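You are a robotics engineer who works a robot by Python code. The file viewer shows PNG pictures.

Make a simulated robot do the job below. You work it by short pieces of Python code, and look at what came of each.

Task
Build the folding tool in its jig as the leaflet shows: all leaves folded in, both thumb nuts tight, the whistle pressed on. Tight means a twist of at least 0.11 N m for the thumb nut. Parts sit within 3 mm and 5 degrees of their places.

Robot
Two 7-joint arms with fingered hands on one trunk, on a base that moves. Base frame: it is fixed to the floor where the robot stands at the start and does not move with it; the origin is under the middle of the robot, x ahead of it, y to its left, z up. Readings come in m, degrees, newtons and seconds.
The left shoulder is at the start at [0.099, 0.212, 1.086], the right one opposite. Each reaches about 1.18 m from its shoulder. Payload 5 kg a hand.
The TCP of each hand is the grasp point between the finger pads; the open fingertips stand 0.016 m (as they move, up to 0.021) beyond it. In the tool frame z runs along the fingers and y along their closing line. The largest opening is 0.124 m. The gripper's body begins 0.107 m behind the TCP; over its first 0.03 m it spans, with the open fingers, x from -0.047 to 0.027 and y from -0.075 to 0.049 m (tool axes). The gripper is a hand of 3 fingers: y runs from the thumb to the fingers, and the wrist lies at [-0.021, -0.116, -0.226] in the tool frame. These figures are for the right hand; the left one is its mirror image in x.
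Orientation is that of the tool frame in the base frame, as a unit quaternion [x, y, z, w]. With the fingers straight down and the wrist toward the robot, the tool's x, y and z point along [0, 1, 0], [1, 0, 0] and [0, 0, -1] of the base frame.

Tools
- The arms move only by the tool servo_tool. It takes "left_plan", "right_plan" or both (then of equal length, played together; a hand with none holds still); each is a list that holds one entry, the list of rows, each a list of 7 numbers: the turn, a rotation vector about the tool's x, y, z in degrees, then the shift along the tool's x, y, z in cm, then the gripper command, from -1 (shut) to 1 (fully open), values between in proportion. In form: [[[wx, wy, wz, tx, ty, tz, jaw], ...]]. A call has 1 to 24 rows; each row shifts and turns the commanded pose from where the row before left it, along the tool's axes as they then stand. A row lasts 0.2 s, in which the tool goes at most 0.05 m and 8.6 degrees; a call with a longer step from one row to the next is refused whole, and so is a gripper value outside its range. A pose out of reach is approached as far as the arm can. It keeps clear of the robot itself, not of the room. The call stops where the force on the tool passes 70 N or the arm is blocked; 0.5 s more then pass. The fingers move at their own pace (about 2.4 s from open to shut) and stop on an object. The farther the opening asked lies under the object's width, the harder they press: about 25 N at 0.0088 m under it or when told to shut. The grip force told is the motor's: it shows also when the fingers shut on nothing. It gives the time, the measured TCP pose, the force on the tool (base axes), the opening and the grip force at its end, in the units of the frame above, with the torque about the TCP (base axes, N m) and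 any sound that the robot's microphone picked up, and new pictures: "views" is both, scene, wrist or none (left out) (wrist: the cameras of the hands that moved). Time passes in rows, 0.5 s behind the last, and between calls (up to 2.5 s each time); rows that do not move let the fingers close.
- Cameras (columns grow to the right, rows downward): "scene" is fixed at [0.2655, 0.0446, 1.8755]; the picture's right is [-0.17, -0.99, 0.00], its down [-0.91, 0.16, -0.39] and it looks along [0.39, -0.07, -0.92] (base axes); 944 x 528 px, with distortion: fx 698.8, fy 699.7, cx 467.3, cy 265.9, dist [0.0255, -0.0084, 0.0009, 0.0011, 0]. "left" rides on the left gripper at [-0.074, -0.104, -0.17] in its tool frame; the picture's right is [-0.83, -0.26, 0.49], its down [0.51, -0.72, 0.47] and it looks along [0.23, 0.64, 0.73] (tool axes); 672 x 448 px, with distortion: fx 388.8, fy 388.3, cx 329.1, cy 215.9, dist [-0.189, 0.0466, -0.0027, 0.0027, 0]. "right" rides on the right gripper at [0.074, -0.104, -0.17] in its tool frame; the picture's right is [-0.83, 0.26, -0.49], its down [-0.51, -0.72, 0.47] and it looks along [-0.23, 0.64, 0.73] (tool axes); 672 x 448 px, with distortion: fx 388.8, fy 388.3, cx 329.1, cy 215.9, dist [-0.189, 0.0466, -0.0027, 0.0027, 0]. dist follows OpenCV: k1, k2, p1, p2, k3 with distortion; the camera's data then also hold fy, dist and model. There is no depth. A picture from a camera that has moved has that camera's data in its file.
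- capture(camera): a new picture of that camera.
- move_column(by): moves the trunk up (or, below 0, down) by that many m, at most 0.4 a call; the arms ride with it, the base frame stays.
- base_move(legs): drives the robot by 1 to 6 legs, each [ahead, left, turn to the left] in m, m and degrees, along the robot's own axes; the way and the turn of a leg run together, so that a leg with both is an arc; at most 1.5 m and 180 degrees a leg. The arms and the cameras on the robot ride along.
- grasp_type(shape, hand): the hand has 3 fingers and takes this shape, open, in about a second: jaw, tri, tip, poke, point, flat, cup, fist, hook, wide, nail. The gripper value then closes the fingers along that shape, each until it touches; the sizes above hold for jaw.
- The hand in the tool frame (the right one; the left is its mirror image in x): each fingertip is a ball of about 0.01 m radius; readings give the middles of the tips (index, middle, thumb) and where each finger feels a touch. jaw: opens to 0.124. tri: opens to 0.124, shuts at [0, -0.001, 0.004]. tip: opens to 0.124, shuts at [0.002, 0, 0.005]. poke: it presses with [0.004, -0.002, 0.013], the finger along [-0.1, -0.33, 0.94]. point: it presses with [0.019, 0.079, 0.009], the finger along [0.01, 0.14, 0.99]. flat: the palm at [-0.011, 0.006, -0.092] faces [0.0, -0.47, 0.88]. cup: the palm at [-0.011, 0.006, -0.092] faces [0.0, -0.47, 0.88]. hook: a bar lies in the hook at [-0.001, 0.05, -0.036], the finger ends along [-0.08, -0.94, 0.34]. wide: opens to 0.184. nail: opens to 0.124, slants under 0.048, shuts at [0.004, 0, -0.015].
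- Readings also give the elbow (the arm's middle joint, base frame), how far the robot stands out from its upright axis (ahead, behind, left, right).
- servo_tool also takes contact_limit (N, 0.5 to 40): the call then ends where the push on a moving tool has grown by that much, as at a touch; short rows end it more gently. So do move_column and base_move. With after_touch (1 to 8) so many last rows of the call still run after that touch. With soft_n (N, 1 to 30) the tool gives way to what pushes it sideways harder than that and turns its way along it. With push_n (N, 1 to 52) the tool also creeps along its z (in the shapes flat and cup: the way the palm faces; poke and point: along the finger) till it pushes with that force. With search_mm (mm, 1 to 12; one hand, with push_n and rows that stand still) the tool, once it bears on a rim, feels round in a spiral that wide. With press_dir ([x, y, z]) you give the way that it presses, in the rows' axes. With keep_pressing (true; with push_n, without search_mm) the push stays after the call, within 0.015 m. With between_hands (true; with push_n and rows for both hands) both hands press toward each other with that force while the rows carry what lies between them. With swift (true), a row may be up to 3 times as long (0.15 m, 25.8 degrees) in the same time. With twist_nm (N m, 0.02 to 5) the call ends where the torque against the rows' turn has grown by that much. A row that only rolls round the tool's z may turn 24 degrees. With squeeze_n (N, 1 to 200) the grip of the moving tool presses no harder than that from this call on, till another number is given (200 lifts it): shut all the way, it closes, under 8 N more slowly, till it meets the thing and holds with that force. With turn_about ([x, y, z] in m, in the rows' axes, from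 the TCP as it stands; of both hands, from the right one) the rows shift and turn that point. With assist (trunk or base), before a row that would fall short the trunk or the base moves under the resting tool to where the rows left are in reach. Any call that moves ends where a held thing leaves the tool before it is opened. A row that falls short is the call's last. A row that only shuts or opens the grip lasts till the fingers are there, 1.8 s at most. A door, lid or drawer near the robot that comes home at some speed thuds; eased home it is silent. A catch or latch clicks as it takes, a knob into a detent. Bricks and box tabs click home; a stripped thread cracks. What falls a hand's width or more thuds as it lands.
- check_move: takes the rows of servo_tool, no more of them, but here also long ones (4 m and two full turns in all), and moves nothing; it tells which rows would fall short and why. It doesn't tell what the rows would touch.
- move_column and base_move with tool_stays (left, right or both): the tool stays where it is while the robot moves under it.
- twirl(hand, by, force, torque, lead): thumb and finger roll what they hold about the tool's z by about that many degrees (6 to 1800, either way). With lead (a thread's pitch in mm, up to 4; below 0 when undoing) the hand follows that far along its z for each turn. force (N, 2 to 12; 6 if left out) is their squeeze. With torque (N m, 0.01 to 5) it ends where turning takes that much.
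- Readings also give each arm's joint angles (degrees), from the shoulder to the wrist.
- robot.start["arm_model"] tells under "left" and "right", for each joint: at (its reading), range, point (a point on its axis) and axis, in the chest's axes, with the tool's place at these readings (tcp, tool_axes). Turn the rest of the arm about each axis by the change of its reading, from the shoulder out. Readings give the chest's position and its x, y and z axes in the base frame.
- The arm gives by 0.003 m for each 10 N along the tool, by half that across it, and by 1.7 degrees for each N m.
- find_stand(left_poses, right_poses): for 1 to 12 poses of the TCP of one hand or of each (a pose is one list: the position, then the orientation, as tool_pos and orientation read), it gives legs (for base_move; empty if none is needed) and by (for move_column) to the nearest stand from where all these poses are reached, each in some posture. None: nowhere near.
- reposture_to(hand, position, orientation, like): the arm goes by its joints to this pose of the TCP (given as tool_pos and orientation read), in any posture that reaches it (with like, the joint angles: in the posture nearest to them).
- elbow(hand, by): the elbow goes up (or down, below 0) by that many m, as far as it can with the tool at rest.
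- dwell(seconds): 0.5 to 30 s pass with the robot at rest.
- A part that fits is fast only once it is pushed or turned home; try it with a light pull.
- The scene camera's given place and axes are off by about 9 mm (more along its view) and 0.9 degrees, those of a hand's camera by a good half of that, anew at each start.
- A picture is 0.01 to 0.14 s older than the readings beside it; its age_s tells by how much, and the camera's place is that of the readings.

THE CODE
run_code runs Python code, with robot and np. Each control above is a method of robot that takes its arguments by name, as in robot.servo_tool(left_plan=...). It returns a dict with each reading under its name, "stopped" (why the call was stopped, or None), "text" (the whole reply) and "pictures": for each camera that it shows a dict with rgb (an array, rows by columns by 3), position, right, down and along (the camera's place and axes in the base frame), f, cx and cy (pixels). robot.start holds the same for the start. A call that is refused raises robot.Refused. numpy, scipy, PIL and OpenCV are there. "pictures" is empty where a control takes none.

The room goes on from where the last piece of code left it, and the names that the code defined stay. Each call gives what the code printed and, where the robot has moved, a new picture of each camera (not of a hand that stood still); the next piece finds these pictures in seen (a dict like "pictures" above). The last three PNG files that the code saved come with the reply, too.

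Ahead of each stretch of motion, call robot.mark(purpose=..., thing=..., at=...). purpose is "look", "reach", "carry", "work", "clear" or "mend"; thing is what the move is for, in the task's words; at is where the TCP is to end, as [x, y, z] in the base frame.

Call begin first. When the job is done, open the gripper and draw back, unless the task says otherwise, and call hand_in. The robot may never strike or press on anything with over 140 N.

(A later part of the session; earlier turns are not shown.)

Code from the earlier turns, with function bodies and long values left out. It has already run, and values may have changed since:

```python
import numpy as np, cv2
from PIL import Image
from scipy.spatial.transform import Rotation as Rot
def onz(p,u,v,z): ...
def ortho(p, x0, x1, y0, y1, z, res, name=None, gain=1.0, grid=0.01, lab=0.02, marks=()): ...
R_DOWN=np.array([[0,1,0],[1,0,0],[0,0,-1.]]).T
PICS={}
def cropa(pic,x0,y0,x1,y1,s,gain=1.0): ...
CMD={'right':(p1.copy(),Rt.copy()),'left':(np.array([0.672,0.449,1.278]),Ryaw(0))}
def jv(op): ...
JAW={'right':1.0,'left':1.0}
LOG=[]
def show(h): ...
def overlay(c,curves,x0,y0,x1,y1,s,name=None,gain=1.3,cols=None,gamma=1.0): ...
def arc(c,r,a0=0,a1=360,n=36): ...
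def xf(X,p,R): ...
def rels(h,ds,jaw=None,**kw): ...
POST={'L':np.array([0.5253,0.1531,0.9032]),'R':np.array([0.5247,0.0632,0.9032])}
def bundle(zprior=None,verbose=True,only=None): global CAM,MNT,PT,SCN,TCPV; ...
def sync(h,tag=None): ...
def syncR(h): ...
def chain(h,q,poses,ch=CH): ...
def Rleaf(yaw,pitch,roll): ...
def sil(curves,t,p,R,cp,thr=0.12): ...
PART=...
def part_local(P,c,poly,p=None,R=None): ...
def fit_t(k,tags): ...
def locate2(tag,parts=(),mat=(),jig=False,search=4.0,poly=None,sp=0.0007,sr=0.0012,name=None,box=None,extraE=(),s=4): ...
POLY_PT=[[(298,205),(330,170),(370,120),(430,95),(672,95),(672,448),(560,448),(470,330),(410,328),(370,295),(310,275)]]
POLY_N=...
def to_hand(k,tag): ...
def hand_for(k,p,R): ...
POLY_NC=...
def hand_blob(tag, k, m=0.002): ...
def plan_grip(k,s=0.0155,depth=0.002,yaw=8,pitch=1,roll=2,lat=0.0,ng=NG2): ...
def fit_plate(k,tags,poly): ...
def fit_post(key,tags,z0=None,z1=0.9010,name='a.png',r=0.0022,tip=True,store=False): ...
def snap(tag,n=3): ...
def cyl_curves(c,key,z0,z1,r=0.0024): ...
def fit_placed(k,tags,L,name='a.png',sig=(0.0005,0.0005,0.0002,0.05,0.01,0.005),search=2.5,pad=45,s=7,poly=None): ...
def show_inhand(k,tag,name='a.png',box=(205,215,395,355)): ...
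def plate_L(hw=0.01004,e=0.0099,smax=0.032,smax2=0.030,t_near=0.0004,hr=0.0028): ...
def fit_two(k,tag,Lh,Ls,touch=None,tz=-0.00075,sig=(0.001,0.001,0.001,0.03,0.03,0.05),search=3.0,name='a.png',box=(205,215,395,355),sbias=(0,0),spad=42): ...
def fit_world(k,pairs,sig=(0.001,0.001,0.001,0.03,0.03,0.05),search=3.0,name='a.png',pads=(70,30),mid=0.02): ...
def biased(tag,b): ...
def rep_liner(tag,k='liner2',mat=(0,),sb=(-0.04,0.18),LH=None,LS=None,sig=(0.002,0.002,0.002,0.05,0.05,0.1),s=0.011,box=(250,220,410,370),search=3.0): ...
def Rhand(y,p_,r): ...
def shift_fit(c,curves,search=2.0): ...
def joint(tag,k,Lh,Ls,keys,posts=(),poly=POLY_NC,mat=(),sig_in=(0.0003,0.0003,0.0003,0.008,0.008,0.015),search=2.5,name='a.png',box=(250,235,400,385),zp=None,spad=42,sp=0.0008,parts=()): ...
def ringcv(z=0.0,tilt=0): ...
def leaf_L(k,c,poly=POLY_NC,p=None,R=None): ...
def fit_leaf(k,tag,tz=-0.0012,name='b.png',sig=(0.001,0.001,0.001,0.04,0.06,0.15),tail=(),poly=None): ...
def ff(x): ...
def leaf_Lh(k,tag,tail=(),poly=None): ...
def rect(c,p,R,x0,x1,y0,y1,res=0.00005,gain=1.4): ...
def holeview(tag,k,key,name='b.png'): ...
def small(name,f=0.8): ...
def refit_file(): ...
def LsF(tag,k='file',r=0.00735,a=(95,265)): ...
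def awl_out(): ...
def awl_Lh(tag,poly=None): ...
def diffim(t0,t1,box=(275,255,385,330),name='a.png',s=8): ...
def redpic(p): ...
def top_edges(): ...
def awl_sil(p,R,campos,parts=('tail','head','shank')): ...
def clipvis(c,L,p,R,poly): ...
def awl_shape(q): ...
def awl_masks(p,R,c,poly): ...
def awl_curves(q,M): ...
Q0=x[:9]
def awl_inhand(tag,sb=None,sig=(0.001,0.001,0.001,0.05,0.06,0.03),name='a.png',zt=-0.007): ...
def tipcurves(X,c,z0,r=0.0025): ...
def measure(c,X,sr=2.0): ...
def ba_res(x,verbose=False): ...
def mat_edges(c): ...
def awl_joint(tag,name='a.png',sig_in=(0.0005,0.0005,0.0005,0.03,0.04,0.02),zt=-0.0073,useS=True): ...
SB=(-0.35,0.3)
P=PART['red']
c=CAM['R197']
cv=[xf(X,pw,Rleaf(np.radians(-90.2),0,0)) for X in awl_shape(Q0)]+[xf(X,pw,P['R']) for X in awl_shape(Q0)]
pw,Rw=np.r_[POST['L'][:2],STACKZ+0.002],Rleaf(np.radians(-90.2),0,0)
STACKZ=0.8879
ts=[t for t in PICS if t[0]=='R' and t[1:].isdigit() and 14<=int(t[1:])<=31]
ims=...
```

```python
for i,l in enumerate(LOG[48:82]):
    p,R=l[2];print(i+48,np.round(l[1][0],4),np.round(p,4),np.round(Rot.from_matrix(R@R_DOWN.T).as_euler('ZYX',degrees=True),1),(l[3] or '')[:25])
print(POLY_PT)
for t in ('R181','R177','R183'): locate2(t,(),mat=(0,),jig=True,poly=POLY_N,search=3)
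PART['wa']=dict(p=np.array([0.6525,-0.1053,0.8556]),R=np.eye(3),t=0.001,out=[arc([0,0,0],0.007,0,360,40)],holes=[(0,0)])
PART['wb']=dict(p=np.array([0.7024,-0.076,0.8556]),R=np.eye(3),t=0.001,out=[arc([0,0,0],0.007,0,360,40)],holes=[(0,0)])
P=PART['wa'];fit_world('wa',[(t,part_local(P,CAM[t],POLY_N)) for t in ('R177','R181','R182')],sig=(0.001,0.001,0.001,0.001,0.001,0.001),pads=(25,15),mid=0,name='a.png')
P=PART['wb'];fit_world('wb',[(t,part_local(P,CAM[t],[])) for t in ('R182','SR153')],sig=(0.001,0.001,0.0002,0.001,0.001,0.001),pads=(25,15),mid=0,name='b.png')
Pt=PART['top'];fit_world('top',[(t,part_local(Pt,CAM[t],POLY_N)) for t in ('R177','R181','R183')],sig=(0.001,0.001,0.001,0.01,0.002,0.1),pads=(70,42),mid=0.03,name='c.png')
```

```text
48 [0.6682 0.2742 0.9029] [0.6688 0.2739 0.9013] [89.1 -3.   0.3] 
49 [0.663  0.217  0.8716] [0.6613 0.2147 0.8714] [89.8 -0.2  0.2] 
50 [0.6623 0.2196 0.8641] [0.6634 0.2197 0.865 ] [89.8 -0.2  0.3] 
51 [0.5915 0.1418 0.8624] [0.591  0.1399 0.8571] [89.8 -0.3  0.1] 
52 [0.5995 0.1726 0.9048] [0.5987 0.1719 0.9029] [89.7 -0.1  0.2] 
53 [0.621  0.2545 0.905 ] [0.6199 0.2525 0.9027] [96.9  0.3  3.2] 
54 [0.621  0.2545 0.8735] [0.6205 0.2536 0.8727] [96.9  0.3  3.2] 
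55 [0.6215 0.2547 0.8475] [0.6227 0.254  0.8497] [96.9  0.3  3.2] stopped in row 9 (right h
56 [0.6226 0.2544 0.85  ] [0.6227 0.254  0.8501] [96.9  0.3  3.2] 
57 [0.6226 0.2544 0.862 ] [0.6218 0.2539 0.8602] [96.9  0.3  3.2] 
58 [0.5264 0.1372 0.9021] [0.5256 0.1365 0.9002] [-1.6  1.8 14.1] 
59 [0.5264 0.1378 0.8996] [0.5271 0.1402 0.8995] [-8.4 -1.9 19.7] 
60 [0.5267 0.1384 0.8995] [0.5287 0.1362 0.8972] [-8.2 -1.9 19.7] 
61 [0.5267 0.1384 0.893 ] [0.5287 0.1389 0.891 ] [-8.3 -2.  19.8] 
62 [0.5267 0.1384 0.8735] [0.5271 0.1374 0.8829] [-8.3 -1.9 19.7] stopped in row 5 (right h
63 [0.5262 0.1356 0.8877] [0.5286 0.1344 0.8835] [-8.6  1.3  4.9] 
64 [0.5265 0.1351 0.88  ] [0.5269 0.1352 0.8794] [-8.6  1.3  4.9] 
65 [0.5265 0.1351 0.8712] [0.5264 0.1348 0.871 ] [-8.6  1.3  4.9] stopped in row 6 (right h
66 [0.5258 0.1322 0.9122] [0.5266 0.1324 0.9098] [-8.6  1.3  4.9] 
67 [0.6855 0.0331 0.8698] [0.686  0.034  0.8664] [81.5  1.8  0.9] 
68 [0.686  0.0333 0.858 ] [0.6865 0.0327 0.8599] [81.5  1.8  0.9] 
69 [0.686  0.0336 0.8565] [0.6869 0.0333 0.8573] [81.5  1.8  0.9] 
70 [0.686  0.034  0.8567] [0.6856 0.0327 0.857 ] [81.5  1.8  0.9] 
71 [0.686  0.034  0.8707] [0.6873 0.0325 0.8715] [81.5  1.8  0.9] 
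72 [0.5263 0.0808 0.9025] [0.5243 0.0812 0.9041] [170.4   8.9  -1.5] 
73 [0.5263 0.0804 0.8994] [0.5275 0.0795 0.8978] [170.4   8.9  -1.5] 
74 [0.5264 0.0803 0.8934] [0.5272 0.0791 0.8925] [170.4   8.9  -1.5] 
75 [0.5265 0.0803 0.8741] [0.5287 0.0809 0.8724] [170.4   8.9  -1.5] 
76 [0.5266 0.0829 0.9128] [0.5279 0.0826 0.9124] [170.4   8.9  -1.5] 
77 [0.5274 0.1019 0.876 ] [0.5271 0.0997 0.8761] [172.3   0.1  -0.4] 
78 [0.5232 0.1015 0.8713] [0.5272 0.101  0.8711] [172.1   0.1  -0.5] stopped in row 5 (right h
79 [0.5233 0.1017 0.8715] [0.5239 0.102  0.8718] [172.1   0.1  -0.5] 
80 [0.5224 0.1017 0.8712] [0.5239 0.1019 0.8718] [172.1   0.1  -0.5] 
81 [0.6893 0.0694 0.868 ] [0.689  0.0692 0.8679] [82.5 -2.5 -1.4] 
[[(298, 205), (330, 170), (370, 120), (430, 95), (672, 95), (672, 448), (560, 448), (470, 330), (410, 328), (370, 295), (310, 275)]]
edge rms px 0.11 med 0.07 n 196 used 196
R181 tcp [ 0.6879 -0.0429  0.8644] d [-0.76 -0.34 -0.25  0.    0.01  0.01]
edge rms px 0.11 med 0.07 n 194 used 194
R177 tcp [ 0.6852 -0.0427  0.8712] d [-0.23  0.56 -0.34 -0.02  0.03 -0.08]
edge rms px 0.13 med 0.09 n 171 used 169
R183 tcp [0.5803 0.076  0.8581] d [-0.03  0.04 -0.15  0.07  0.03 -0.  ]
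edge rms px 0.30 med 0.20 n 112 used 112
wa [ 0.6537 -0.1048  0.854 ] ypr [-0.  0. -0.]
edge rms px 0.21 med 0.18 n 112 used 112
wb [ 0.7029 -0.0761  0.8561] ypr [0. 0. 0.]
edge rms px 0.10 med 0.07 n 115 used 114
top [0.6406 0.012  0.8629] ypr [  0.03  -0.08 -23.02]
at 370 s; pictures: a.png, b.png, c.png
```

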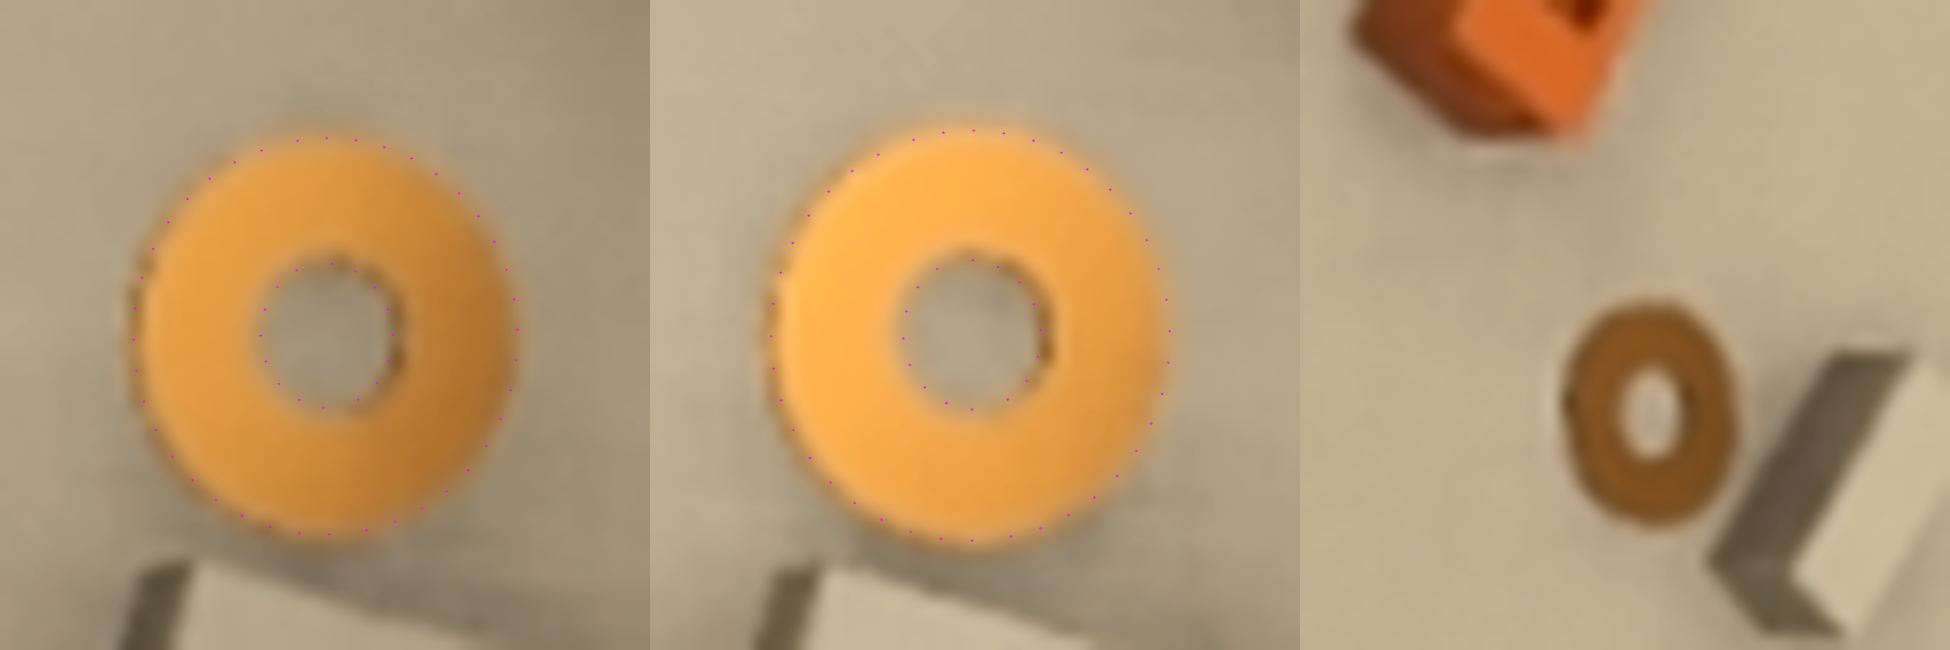

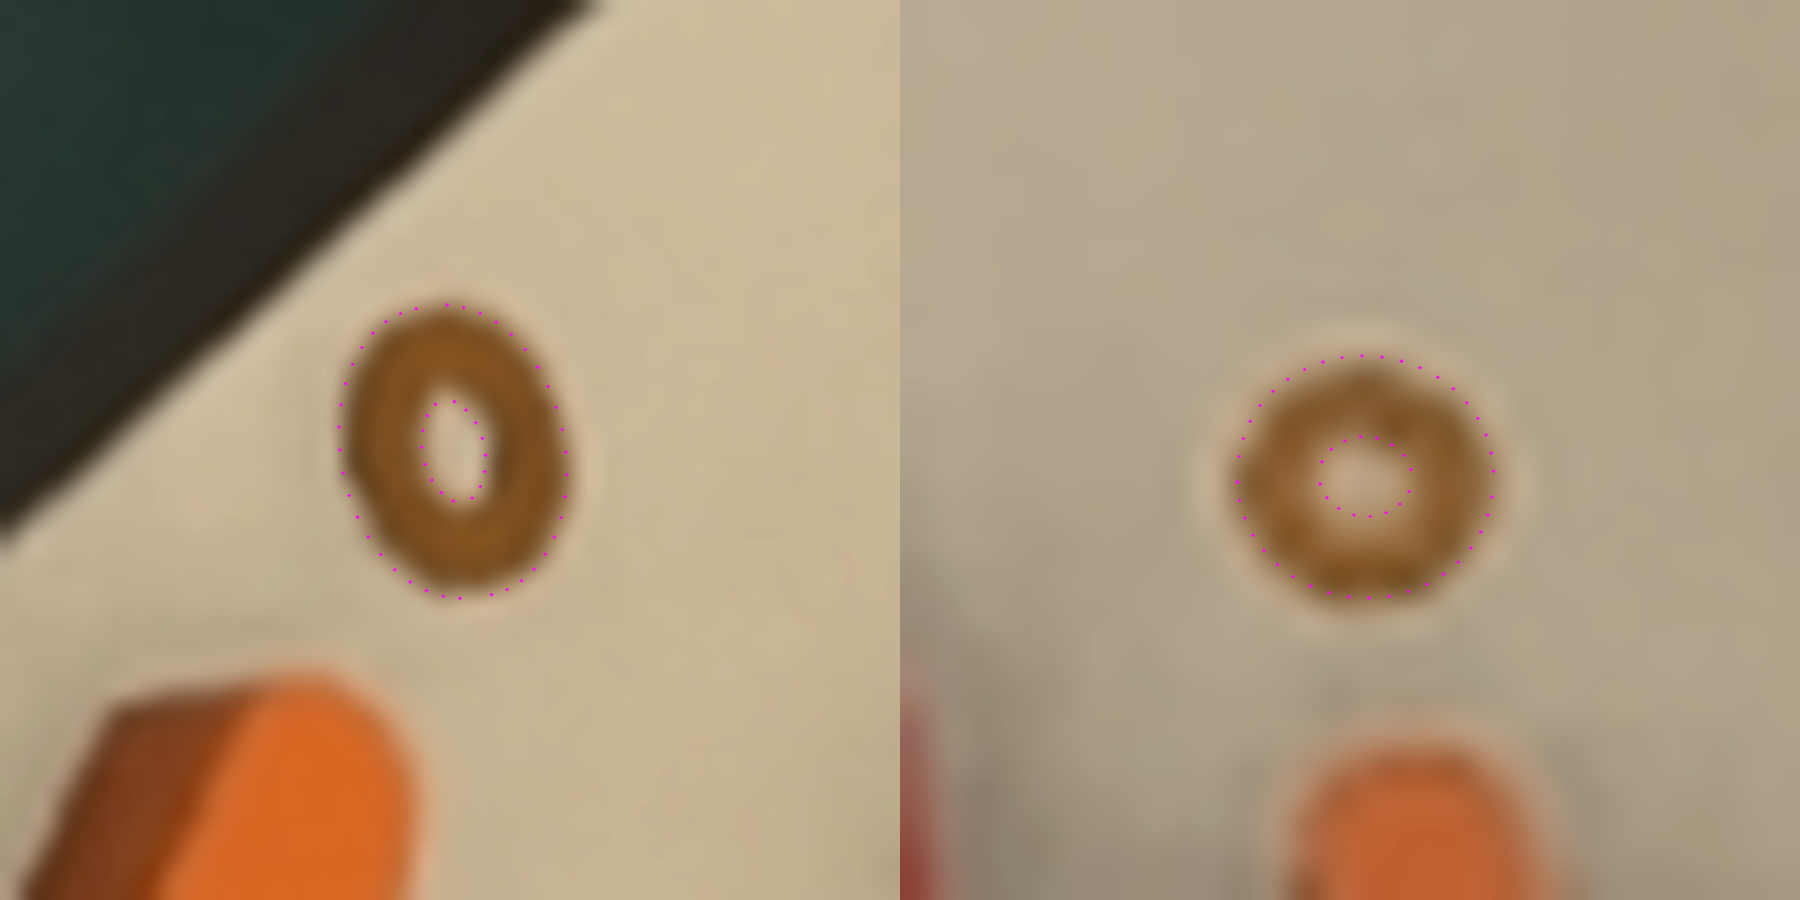

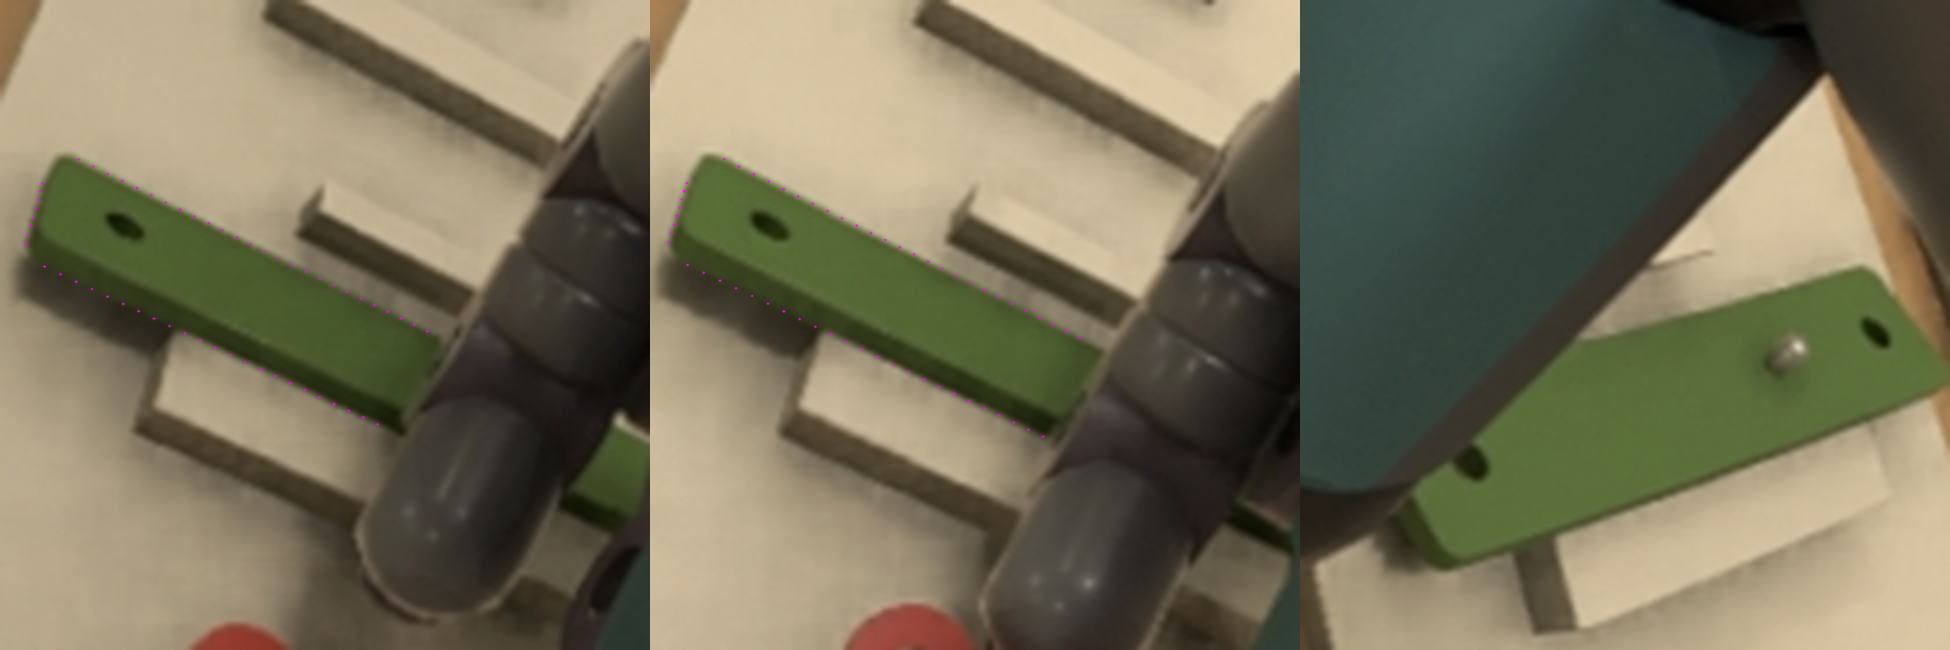

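```python
import inspect
snap('R199')
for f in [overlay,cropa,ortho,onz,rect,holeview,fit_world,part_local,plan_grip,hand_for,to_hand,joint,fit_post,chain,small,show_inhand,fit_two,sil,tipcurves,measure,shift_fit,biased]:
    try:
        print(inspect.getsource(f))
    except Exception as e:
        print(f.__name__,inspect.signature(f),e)
Image.fromarray(PICS['SR199']['rgb']).save('s.png')
Image.fromarray(PICS['R199']['rgb']).save('r.png')
```

```text
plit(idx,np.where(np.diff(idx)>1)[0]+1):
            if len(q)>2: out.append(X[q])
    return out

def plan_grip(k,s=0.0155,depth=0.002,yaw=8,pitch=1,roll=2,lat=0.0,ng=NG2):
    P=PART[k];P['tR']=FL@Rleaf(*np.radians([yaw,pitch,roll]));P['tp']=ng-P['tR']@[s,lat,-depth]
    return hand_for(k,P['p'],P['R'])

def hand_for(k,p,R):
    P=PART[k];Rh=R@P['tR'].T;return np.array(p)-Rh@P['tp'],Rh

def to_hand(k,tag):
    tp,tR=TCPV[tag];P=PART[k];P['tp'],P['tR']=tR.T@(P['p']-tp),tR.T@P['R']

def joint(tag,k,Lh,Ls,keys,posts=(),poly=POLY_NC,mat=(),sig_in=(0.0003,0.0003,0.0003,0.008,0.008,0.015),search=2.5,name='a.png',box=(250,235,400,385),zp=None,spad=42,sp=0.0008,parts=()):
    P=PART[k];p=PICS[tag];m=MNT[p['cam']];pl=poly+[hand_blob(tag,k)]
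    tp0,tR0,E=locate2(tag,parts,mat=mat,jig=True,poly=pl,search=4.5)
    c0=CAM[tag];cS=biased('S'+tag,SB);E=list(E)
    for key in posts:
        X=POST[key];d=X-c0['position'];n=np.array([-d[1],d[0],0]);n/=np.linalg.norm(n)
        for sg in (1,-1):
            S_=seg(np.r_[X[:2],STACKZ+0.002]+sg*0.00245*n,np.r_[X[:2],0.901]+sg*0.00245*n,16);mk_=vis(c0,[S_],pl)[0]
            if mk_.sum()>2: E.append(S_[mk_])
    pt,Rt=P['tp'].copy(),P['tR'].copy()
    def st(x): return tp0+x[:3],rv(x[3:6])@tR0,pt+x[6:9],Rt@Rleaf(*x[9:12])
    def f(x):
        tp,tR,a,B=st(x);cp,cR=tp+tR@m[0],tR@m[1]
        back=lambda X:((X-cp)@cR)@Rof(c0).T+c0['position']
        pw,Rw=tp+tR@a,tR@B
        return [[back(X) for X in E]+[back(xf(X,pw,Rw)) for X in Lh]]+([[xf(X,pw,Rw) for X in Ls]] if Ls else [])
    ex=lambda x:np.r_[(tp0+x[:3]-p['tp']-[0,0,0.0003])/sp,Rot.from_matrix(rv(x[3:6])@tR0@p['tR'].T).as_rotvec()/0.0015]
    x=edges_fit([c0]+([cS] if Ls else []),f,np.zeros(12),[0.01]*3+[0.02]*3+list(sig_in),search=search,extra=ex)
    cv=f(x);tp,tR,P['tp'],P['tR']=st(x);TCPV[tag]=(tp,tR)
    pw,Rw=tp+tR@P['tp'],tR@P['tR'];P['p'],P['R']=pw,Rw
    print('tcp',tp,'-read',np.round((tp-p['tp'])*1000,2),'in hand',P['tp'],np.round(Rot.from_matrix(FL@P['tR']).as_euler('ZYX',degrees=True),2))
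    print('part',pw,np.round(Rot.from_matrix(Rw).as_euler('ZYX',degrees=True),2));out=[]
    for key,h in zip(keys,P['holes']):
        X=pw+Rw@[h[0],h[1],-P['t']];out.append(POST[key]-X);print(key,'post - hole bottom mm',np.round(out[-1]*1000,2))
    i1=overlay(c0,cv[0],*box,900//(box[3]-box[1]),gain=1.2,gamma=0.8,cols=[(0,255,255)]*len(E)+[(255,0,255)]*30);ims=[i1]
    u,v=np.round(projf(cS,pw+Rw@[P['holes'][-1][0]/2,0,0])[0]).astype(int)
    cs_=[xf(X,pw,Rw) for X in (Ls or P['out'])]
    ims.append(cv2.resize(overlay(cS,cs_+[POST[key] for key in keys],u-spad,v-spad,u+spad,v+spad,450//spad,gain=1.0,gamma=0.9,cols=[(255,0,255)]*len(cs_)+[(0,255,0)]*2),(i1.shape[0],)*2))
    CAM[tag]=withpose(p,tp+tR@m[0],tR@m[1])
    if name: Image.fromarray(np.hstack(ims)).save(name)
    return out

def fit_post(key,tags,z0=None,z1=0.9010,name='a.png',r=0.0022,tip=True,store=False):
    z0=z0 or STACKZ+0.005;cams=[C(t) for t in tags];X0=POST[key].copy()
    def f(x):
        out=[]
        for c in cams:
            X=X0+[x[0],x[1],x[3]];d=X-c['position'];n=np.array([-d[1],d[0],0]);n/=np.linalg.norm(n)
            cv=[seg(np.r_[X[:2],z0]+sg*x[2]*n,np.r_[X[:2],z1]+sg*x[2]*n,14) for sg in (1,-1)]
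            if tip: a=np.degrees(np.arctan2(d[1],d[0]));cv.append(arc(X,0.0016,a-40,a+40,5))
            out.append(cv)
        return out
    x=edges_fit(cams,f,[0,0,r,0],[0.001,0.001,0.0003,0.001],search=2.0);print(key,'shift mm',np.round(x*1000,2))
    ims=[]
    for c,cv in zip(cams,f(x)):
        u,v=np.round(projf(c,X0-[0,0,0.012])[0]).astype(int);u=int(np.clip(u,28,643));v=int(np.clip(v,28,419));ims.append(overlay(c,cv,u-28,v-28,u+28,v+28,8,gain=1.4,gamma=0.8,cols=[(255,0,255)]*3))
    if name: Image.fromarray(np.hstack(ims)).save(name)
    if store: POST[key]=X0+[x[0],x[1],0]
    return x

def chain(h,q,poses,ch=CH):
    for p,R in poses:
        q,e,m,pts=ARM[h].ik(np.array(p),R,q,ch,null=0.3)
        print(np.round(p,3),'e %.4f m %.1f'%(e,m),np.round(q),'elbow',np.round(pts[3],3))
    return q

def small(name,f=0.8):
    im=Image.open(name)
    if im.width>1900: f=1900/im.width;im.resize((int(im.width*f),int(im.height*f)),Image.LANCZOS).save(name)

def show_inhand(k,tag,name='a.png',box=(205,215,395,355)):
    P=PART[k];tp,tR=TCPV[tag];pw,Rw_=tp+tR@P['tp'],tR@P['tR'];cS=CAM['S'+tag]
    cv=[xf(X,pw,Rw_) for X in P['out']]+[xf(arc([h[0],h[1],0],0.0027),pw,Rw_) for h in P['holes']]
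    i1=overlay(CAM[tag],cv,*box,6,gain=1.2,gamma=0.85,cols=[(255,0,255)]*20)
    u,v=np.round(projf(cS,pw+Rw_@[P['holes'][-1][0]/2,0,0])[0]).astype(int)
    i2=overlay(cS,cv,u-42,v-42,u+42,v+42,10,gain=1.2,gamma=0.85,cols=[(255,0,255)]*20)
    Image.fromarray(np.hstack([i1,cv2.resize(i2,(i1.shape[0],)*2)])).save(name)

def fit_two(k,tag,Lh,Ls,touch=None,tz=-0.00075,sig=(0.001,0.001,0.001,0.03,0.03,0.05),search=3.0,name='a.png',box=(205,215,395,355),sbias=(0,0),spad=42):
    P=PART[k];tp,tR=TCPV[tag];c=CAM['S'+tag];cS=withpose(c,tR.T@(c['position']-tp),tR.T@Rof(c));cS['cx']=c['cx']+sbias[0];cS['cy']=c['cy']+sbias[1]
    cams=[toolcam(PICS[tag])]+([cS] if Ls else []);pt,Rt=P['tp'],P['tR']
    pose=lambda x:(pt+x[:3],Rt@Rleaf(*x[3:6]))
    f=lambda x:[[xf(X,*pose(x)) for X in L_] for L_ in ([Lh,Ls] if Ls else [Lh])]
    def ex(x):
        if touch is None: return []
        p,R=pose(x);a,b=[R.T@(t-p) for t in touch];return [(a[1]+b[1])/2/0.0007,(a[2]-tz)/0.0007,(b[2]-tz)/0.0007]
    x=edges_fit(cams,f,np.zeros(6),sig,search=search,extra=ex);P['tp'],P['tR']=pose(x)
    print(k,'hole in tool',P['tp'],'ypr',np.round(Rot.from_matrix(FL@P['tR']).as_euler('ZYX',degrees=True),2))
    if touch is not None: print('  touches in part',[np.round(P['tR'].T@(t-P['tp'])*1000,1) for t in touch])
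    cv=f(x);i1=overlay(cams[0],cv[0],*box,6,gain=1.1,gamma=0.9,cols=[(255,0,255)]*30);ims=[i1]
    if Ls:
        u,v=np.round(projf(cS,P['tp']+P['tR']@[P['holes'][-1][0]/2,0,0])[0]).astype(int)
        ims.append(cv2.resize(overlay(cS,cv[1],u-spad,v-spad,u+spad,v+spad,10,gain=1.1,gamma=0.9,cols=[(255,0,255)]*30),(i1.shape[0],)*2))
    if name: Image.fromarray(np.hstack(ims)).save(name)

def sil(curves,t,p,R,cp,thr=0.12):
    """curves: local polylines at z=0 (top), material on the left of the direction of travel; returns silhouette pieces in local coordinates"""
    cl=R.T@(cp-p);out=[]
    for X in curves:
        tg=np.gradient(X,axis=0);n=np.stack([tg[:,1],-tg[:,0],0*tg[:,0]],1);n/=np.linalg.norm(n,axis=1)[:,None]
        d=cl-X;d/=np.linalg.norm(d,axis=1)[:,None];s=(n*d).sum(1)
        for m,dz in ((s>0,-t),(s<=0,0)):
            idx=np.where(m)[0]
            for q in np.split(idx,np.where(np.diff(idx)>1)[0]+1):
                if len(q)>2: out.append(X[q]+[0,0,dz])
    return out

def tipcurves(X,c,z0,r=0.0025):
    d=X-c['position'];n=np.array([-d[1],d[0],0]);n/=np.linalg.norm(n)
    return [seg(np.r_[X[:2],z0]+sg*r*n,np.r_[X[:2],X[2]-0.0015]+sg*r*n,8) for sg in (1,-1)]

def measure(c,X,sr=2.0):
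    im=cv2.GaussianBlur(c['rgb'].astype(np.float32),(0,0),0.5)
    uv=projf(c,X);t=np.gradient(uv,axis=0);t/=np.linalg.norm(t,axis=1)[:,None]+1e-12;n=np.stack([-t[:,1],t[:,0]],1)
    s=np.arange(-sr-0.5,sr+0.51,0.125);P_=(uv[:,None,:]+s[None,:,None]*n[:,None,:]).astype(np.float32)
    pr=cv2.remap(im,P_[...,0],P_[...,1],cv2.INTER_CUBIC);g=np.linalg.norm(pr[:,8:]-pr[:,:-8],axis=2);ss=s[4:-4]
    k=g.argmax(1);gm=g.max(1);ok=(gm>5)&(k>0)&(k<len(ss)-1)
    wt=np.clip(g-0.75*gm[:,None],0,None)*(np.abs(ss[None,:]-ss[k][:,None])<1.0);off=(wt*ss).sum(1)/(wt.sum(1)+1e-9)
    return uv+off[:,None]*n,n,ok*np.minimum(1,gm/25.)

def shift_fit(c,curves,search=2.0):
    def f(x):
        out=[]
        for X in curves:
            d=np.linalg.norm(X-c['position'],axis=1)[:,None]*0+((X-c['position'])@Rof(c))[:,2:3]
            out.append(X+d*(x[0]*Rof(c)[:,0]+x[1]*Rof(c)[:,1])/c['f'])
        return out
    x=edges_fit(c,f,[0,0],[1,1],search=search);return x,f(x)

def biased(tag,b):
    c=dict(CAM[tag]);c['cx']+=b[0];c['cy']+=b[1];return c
at 370 s; pictures: s.png, r.png
```

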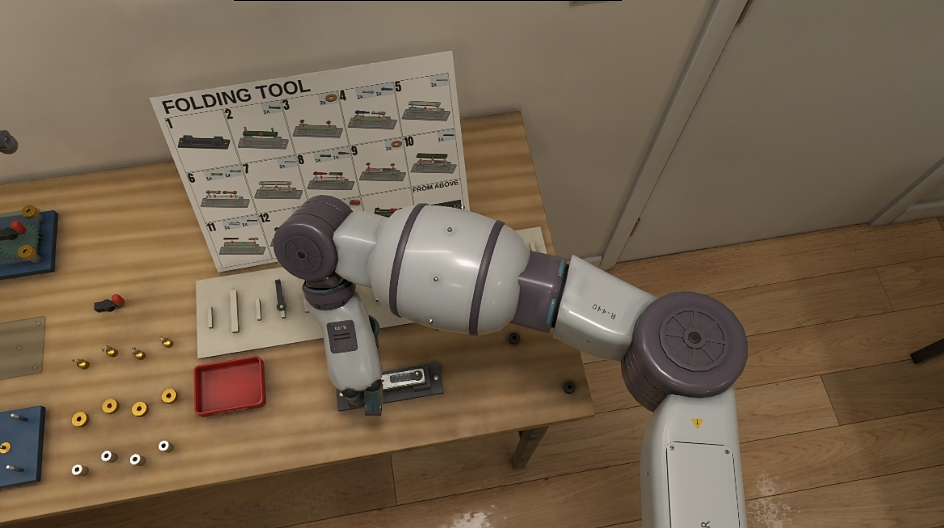

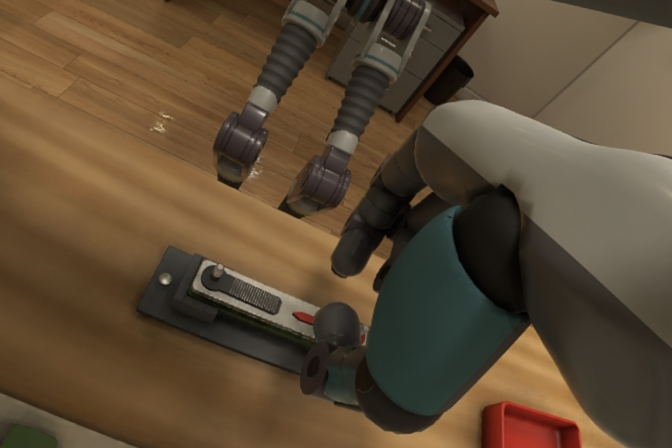

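```python
print([ (t,np.round(PICS[t]['tp'],3).tolist(),np.round(Rot.from_matrix(PICS[t]['tR']@R_DOWN.T).as_euler('ZYX',degrees=True)).tolist()) for t in PICS if t[0]=='R' and t[1:].isdigit() and int(t[1:])>=160])
```

```text
[('R160', [0.523, 0.131, 0.905], [175.0, 1.0, 4.0]), ('R161', [0.527, 0.13, 0.9], [178.0, 1.0, 2.0]), ('R162', [0.525, 0.132, 0.896], [178.0, 1.0, 2.0]), ('R163', [0.523, 0.13, 0.892], [178.0, 1.0, 2.0]), ('R164', [0.524, 0.13, 0.887], [178.0, 1.0, 2.0]), ('R165', [0.526, 0.131, 0.879], [178.0, 1.0, 2.0]), ('R166', [0.526, 0.13, 0.915], [178.0, 1.0, 2.0]), ('R167', [0.685, 0.22, 0.871], [85.0, -1.0, 1.0]), ('R168', [0.684, 0.22, 0.858], [85.0, -1.0, 1.0]), ('R169', [0.684, 0.22, 0.858], [85.0, -1.0, 1.0]), ('R170', [0.685, 0.221, 0.866], [85.0, -1.0, 1.0]), ('R171', [0.685, 0.22, 0.866], [85.0, -1.0, 1.0]), ('R172', [0.525, 0.082, 0.904], [174.0, 7.0, 1.0]), ('R173', [0.528, 0.081, 0.898], [174.0, 7.0, 2.0]), ('R174', [0.528, 0.082, 0.892], [174.0, 7.0, 2.0]), ('R175', [0.526, 0.081, 0.88], [174.0, 6.0, 1.0]), ('R176', [0.526, 0.081, 0.918], [174.0, 6.0, 0.0]), ('R177', [0.685, -0.043, 0.872], [84.0, 1.0, 1.0]), ('R178', [0.69, -0.043, 0.856], [84.0, 1.0, 1.0]), ('R179', [0.689, -0.043, 0.857], [84.0, 1.0, 1.0]), ('R180', [0.688, -0.042, 0.857], [84.0, 1.0, 1.0]), ('R181', [0.689, -0.043, 0.865], [84.0, 1.0, 1.0]), ('R182', [0.581, 0.069, 0.928], [27.0, 9.0, 6.0]), ('R183', [0.58, 0.076, 0.858], [61.0, -0.0, 2.0]), ('R184', [0.582, 0.076, 0.844], [61.0, -0.0, 2.0]), ('R185', [0.582, 0.075, 0.845], [61.0, -1.0, 4.0]), ('R186', [0.581, 0.076, 0.844], [61.0, -1.0, 4.0]), ('R187', [0.582, 0.076, 0.848], [61.0, -1.0, 4.0]), ('R188', [0.582, 0.076, 0.849], [61.0, -1.0, 4.0]), ('R189', [0.526, 0.143, 0.902], [175.0, -0.0, 5.0]), ('R190', [0.525, 0.143, 0.898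], [174.0, -0.0, 7.0]), ('R191', [0.527, 0.144, 0.896], [174.0, -0.0, 7.0]), ('R192', [0.526, 0.143, 0.892], [174.0, -0.0, 7.0]), ('R193', [0.526, 0.143, 0.882], [173.0, -0.0, 8.0]), ('R194', [0.527, 0.143, 0.918], [173.0, -0.0, 8.0]), ('R195', [0.527, 0.123, 0.882], [176.0, -1.0, 4.0]), ('R196', [0.527, 0.123, 0.882], [176.0, -1.0, 4.0]), ('R197', [0.527, 0.123, 0.882], [176.0, -1.0, 4.0]), ('R198', [0.528, 0.124, 0.918], [176.0, -1.0, 4.0]), ('R199', [0.528, 0.124, 0.918], [176.0, -1.0, 4.0])]
at 370 s; pictures: none, as the robot has not moved
```

```python
Image.fromarray(PICS['R177']['rgb']).resize((1344,896),Image.LANCZOS).save('r.png')
Image.fromarray(cropa(PICS['SR183'],380,200,600,420,4)).save('s.png')
ortho(CAM['R177'],0.60,0.76,-0.19,0.06,0.8556,0.0002,'o.png',gain=1.3)
print({k:(np.round(PART[k]['p'],4).tolist(),np.round(Rot.from_matrix(PART[k]['R']).as_euler('ZYX',degrees=True),1).tolist()) for k in PART})
print([ (t,np.round(PICS[t]['tp'],3).tolist(),np.round(Rot.from_matrix(PICS[t]['tR']@R_DOWN.T).as_euler('ZYX',degrees=True)).tolist()) for t in PICS if t[0]=='R' and t[1:].isdigit() and int(t[1:])<160])
```

```text
{'blue': ([0.5269, 0.1528, 0.8802], [-92.2, 1.5, -0.1]), 'wrench': ([0.5259, 0.1531, 0.8847], [-90.1, 0.0, 0.0]), 'file': ([0.5259, 0.0621, 0.8875], [88.0, -0.0, -0.0]), 'yellow': ([0.5255, 0.0632, 0.885], [89.0, 0.2, -0.2]), 'opener': ([0.5261, 0.0636, 0.8803], [89.0, 1.5, 0.1]), 'red': ([0.5266, 0.1529, 0.8879], [-94.2, 0.0, 0.0]), 'clip': ([0.6803, 0.2583, 0.8647], [2.9, -0.0, -0.0]), 'ring': ([0.6603, 0.1436, 0.8642], [0.0, 0.0, 0.0]), 'liner1': ([0.5266, 0.0625, 0.8859], [89.7, 0.0, 0.1]), 'liner2': ([0.5258, 0.0632, 0.8817], [89.9, 0.0, 0.0]), 'top': ([0.6406, 0.012, 0.8629], [0.0, -0.1, -23.0]), 'wa': ([0.6537, -0.1048, 0.854], [-0.0,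 0.0, -0.0]), 'wb': ([0.7029, -0.0761, 0.8561], [0.0, 0.0, 0.0])}
[('R0', [0.726, -0.378, 1.095], [0.0, 0.0, 0.0]), ('R1', [0.729, -0.378, 1.194], [0.0, 0.0, 0.0]), ('R2', [0.61, -0.267, 1.194], [0.0, 0.0, 0.0]), ('R3', [0.58, 0.049, 1.02], [10.0, -0.0, -0.0]), ('R4', [0.69, 0.194, 0.886], [90.0, -0.0, 0.0]), ('R5', [0.689, 0.184, 0.907], [90.0, -0.0, 0.0]), ('R6', [0.692, 0.18, 0.885], [90.0, -0.0, 0.0]), ('R7', [0.69, 0.182, 0.875], [90.0, -0.0, 0.0]), ('R8', [0.692, 0.182, 0.9], [90.0, -0.0, 0.0]), ('R9', [0.643, 0.147, 0.905], [-1.0, 0.0, 23.0]), ('R10', [0.64, 0.154, 0.884], [-1.0, 0.0, 23.0]), ('R11', [0.643, 0.169, 0.922], [-0.0, 0.0, -0.0]), ('R12', [0.526, 0.063, 0.921], [88.0, 0.0, -0.0]), ('R13', [0.528, 0.061, 0.909], [90.0, 0.0, 0.0]), ('R14', [0.526, 0.062, 0.901], [90.0, 0.0, 0.0]), ('R15', [0.527, 0.063, 0.929], [90.0, -0.0, -0.0]), ('R16', [0.724, -0.078, 0.877], [47.0, -0.0, 0.0]), ('R17', [0.723, -0.077, 0.851], [47.0, -0.0, -0.0]), ('R18', [0.725, -0.076, 0.85], [47.0, -0.0, -0.0]), ('R19', [0.724, -0.076, 0.863], [47.0, -0.0, -0.0]), ('R20', [0.712, -0.079, 0.858], [41.0, -0.0, 7.0]), ('R21', [0.714, -0.078, 0.849], [41.0, -0.0, 6.0]), ('R22', [0.715, -0.078, 0.849], [41.0, -0.0, 7.0]), ('R23', [0.715, -0.078, 0.849], [41.0, -0.0, 7.0]), ('R24', [0.712, -0.078, 0.852], [41.0, -0.0, 7.0]), ('R25', [0.712, -0.079, 0.869], [41.0, -0.0, 7.0]), ('R26', [0.715, -0.156, 0.872], [90.0, -0.0, 3.0]), ('R27', [0.718, -0.156, 0.856], [90.0, -0.0, 3.0]), ('R28', [0.719, -0.156, 0.874], [90.0, -0.0, 3.0]), ('R29', [0.53, 0.156, 0.899], [90.0, 0.0, 3.0]), ('R30', [0.532, 0.153, 0.895], [90.0, -0.0, 3.0]), ('R31', [0.53, 0.154, 0.892], [90.0, -0.0, 3.0]), ('R32', [0.533, 0.156, 0.911], [90.0, -0.0, 3.0]), ('R33', [0.658, -0.155, 0.866], [90.0, -0.0, 3.0]), ('R34', [0.662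, -0.156, 0.856], [90.0, -0.0, 3.0]), ('R35', [0.661, -0.157, 0.873], [90.0, -0.0, 3.0]), ('R36', [0.527, 0.064, 0.901], [90.0, -0.0, 3.0]), ('R60', [0.529, 0.066, 0.89], [90.0, -0.0, 3.0]), ('R61', [0.529, 0.064, 0.915], [90.0, -0.0, 3.0]), ('R62', [0.664, 0.296, 0.886], [91.0, -4.0, -18.0]), ('R63', [0.666, 0.292, 0.874], [91.0, -4.0, -18.0]), ('R64', [0.666, 0.292, 0.874], [91.0, -4.0, -18.0]), ('R65', [0.668, 0.292, 0.873], [89.0, -3.0, 0.0]), ('R66', [0.668, 0.294, 0.874], [89.0, -3.0, 0.0]), ('R67', [0.669, 0.273, 0.902], [89.0, -3.0, 0.0]), ('R68', [0.661, 0.215, 0.871], [90.0, -0.0, 0.0]), ('R69', [0.663, 0.22, 0.865], [90.0, -0.0, 0.0]), ('R70', [0.591, 0.14, 0.857], [90.0, -0.0, 0.0]), ('R71', [0.62, 0.254, 0.873], [97.0, 0.0, 3.0]), ('R72', [0.623, 0.254, 0.85], [97.0, 0.0, 3.0]), ('R73', [0.623, 0.254, 0.85], [97.0, 0.0, 3.0]), ('R74', [0.622, 0.254, 0.86], [97.0, 0.0, 3.0]), ('R75', [0.526, 0.136, 0.9], [-2.0, 2.0, 14.0]), ('R76', [0.527, 0.14, 0.9], [-8.0, -2.0, 20.0]), ('R77', [0.529, 0.136, 0.897], [-8.0, -2.0, 20.0]), ('R78', [0.529, 0.139, 0.891], [-8.0, -2.0, 20.0]), ('R79', [0.527, 0.137, 0.883], [-8.0, -2.0, 20.0]), ('R80', [0.529, 0.134, 0.884], [-9.0, 1.0, 5.0]), ('R81', [0.527, 0.135, 0.879], [-9.0, 1.0, 5.0]), ('R82', [0.526, 0.135, 0.871], [-9.0, 1.0, 5.0]), ('R83', [0.527, 0.132, 0.91], [-9.0, 1.0, 5.0]), ('R84', [0.686, 0.034, 0.866], [82.0, 2.0, 1.0]), ('R85', [0.686, 0.033, 0.86], [82.0, 2.0, 1.0]), ('R86', [0.687, 0.033, 0.857], [82.0, 2.0, 1.0]), ('R87', [0.686, 0.033, 0.857], [82.0, 2.0, 1.0]), ('R88', [0.687, 0.032, 0.872], [82.0, 2.0, 1.0]), ('R89', [0.524, 0.081, 0.904], [170.0, 9.0, -1.0]), ('R90', [0.528, 0.08, 0.898], [170.0, 9.0, -1.0]), ('R91', [0.527, 0.079, 0.892], [170.0, 9.0, -1.0]), ('R92', [0.529, 0.081, 0.872], [170.0, 9.0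, -1.0]), ('R93', [0.528, 0.083, 0.912], [170.0, 9.0, -1.0]), ('R94', [0.527, 0.1, 0.876], [172.0, 0.0, -0.0]), ('R95', [0.527, 0.101, 0.871], [172.0, 0.0, -0.0]), ('R96', [0.524, 0.102, 0.872], [172.0, 0.0, -0.0]), ('R97', [0.689, 0.069, 0.868], [82.0, -3.0, -1.0]), ('R98', [0.689, 0.068, 0.856], [83.0, -3.0, -1.0]), ('R99', [0.689, 0.068, 0.856], [83.0, -3.0, -1.0]), ('R100', [0.688, 0.068, 0.854], [83.0, -3.0, -1.0]), ('R101', [0.688, 0.068, 0.855], [83.0, -3.0, -1.0]), ('R102', [0.69, 0.07, 0.871], [83.0, -3.0, -1.0]), ('R103', [0.672, 0.074, 0.902], [106.0, -2.0, -2.0]), ('R104', [0.649, 0.058, 0.869], [114.0, -0.0, -7.0]), ('R105', [0.648, 0.056, 0.855], [114.0, -0.0, -7.0]), ('R106', [0.649, 0.055, 0.852], [114.0, -0.0, -7.0]), ('R107', [0.65, 0.057, 0.854], [114.0, 3.0, -7.0]), ('R108', [0.649, 0.056, 0.855], [114.0, 3.0, -7.0]), ('R109', [0.65, 0.056, 0.855], [114.0, 9.0, -7.0]), ('R110', [0.651, 0.055, 0.855], [114.0, 9.0, -7.0]), ('R111', [0.649, 0.058, 0.862], [114.0, 9.0, -7.0]), ('R112', [0.63, 0.067, 0.864], [97.0, 9.0, -7.0]), ('R113', [0.632, 0.063, 0.861], [97.0, 9.0, -7.0]), ('R114', [0.622, 0.048, 0.854], [84.0, -4.0, -1.0]), ('R115', [0.621, 0.049, 0.851], [84.0, -4.0, -1.0]), ('R116', [0.621, 0.047, 0.85], [84.0, -4.0, -1.0]), ('R117', [0.587, 0.038, 0.85], [92.0, -4.0, -1.0]), ('R118', [0.612, 0.04, 0.849], [92.0, 2.0, -2.0]), ('R119', [0.613, 0.038, 0.847], [92.0, 2.0, -2.0]), ('R120', [0.612, 0.038, 0.847], [92.0, 2.0, -2.0]), ('R121', [0.611, 0.037, 0.853], [92.0, 2.0, -2.0]), ('R122', [0.611, 0.037, 0.853], [92.0, 2.0, -2.0]), ('R123', [0.611, 0.037, 0.853], [92.0, 2.0, -2.0]), ('R124', [0.525, 0.087, 0.906], [175.0, -1.0, 8.0]), ('R125', [0.524, 0.086, 0.896], [174.0, -1.0, 7.0]), ('R126', [0.526, 0.086, 0.892], [174.0, -1.0, 7.0]), ('R127', [0.524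, 0.086, 0.888], [174.0, -1.0, 7.0]), ('R128', [0.526, 0.088, 0.874], [175.0, -2.0, 8.0]), ('R129', [0.529, 0.088, 0.908], [175.0, -2.0, 8.0]), ('R130', [0.689, 0.107, 0.87], [82.0, 2.0, 1.0]), ('R131', [0.687, 0.108, 0.857], [83.0, 2.0, 1.0]), ('R132', [0.686, 0.108, 0.856], [83.0, -1.0, 1.0]), ('R133', [0.686, 0.108, 0.856], [83.0, -1.0, 1.0]), ('R134', [0.687, 0.108, 0.863], [83.0, -1.0, 1.0]), ('R135', [0.687, 0.108, 0.862], [83.0, -1.0, 1.0]), ('R136', [0.522, 0.079, 0.902], [-179.0, -19.0, 3.0]), ('R137', [0.524, 0.079, 0.899], [-179.0, -18.0, 2.0]), ('R138', [0.523, 0.078, 0.9], [-179.0, -18.0, 2.0]), ('R139', [0.524, 0.078, 0.893], [-179.0, -18.0, 2.0]), ('R140', [0.522, 0.08, 0.88], [-178.0, -17.0, -0.0]), ('R141', [0.524, 0.082, 0.915], [-178.0, -17.0, -0.0]), ('R142', [0.675, 0.372, 0.869], [86.0, 3.0, 1.0]), ('R143', [0.677, 0.369, 0.858], [88.0, 3.0, 0.0]), ('R144', [0.678, 0.369, 0.858], [88.0, 3.0, 0.0]), ('R145', [0.678, 0.369, 0.866], [88.0, 3.0, 0.0]), ('R146', [0.527, 0.133, 0.905], [-8.0, 6.0, 1.0]), ('R147', [0.526, 0.136, 0.9], [-6.0, 5.0, 0.0]), ('R148', [0.526, 0.133, 0.897], [-6.0, 5.0, 1.0]), ('R149', [0.528, 0.135, 0.898], [-6.0, 5.0, 1.0]), ('R150', [0.527, 0.135, 0.891], [-6.0, 5.0, 1.0]), ('R151', [0.526, 0.135, 0.878], [-6.0, 4.0, 0.0]), ('R152', [0.532, 0.139, 0.914], [-6.0, 4.0, 0.0]), ('R153', [0.532, 0.139, 0.914], [-6.0, 4.0, 0.0]), ('R154', [0.703, 0.334, 0.87], [84.0, 2.0, 4.0]), ('R155', [0.705, 0.333, 0.853], [84.0, 2.0, 3.0]), ('R156', [0.708, 0.332, 0.855], [84.0, 2.0, 4.0]), ('R157', [0.709, 0.332, 0.856], [84.0, 2.0, 4.0]), ('R158', [0.709, 0.332, 0.866], [84.0, 2.0, 4.0]), ('R159', [0.709, 0.332, 0.866], [84.0, 2.0, 4.0])]
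at 370 s; pictures: r.png, s.png, o.png
```

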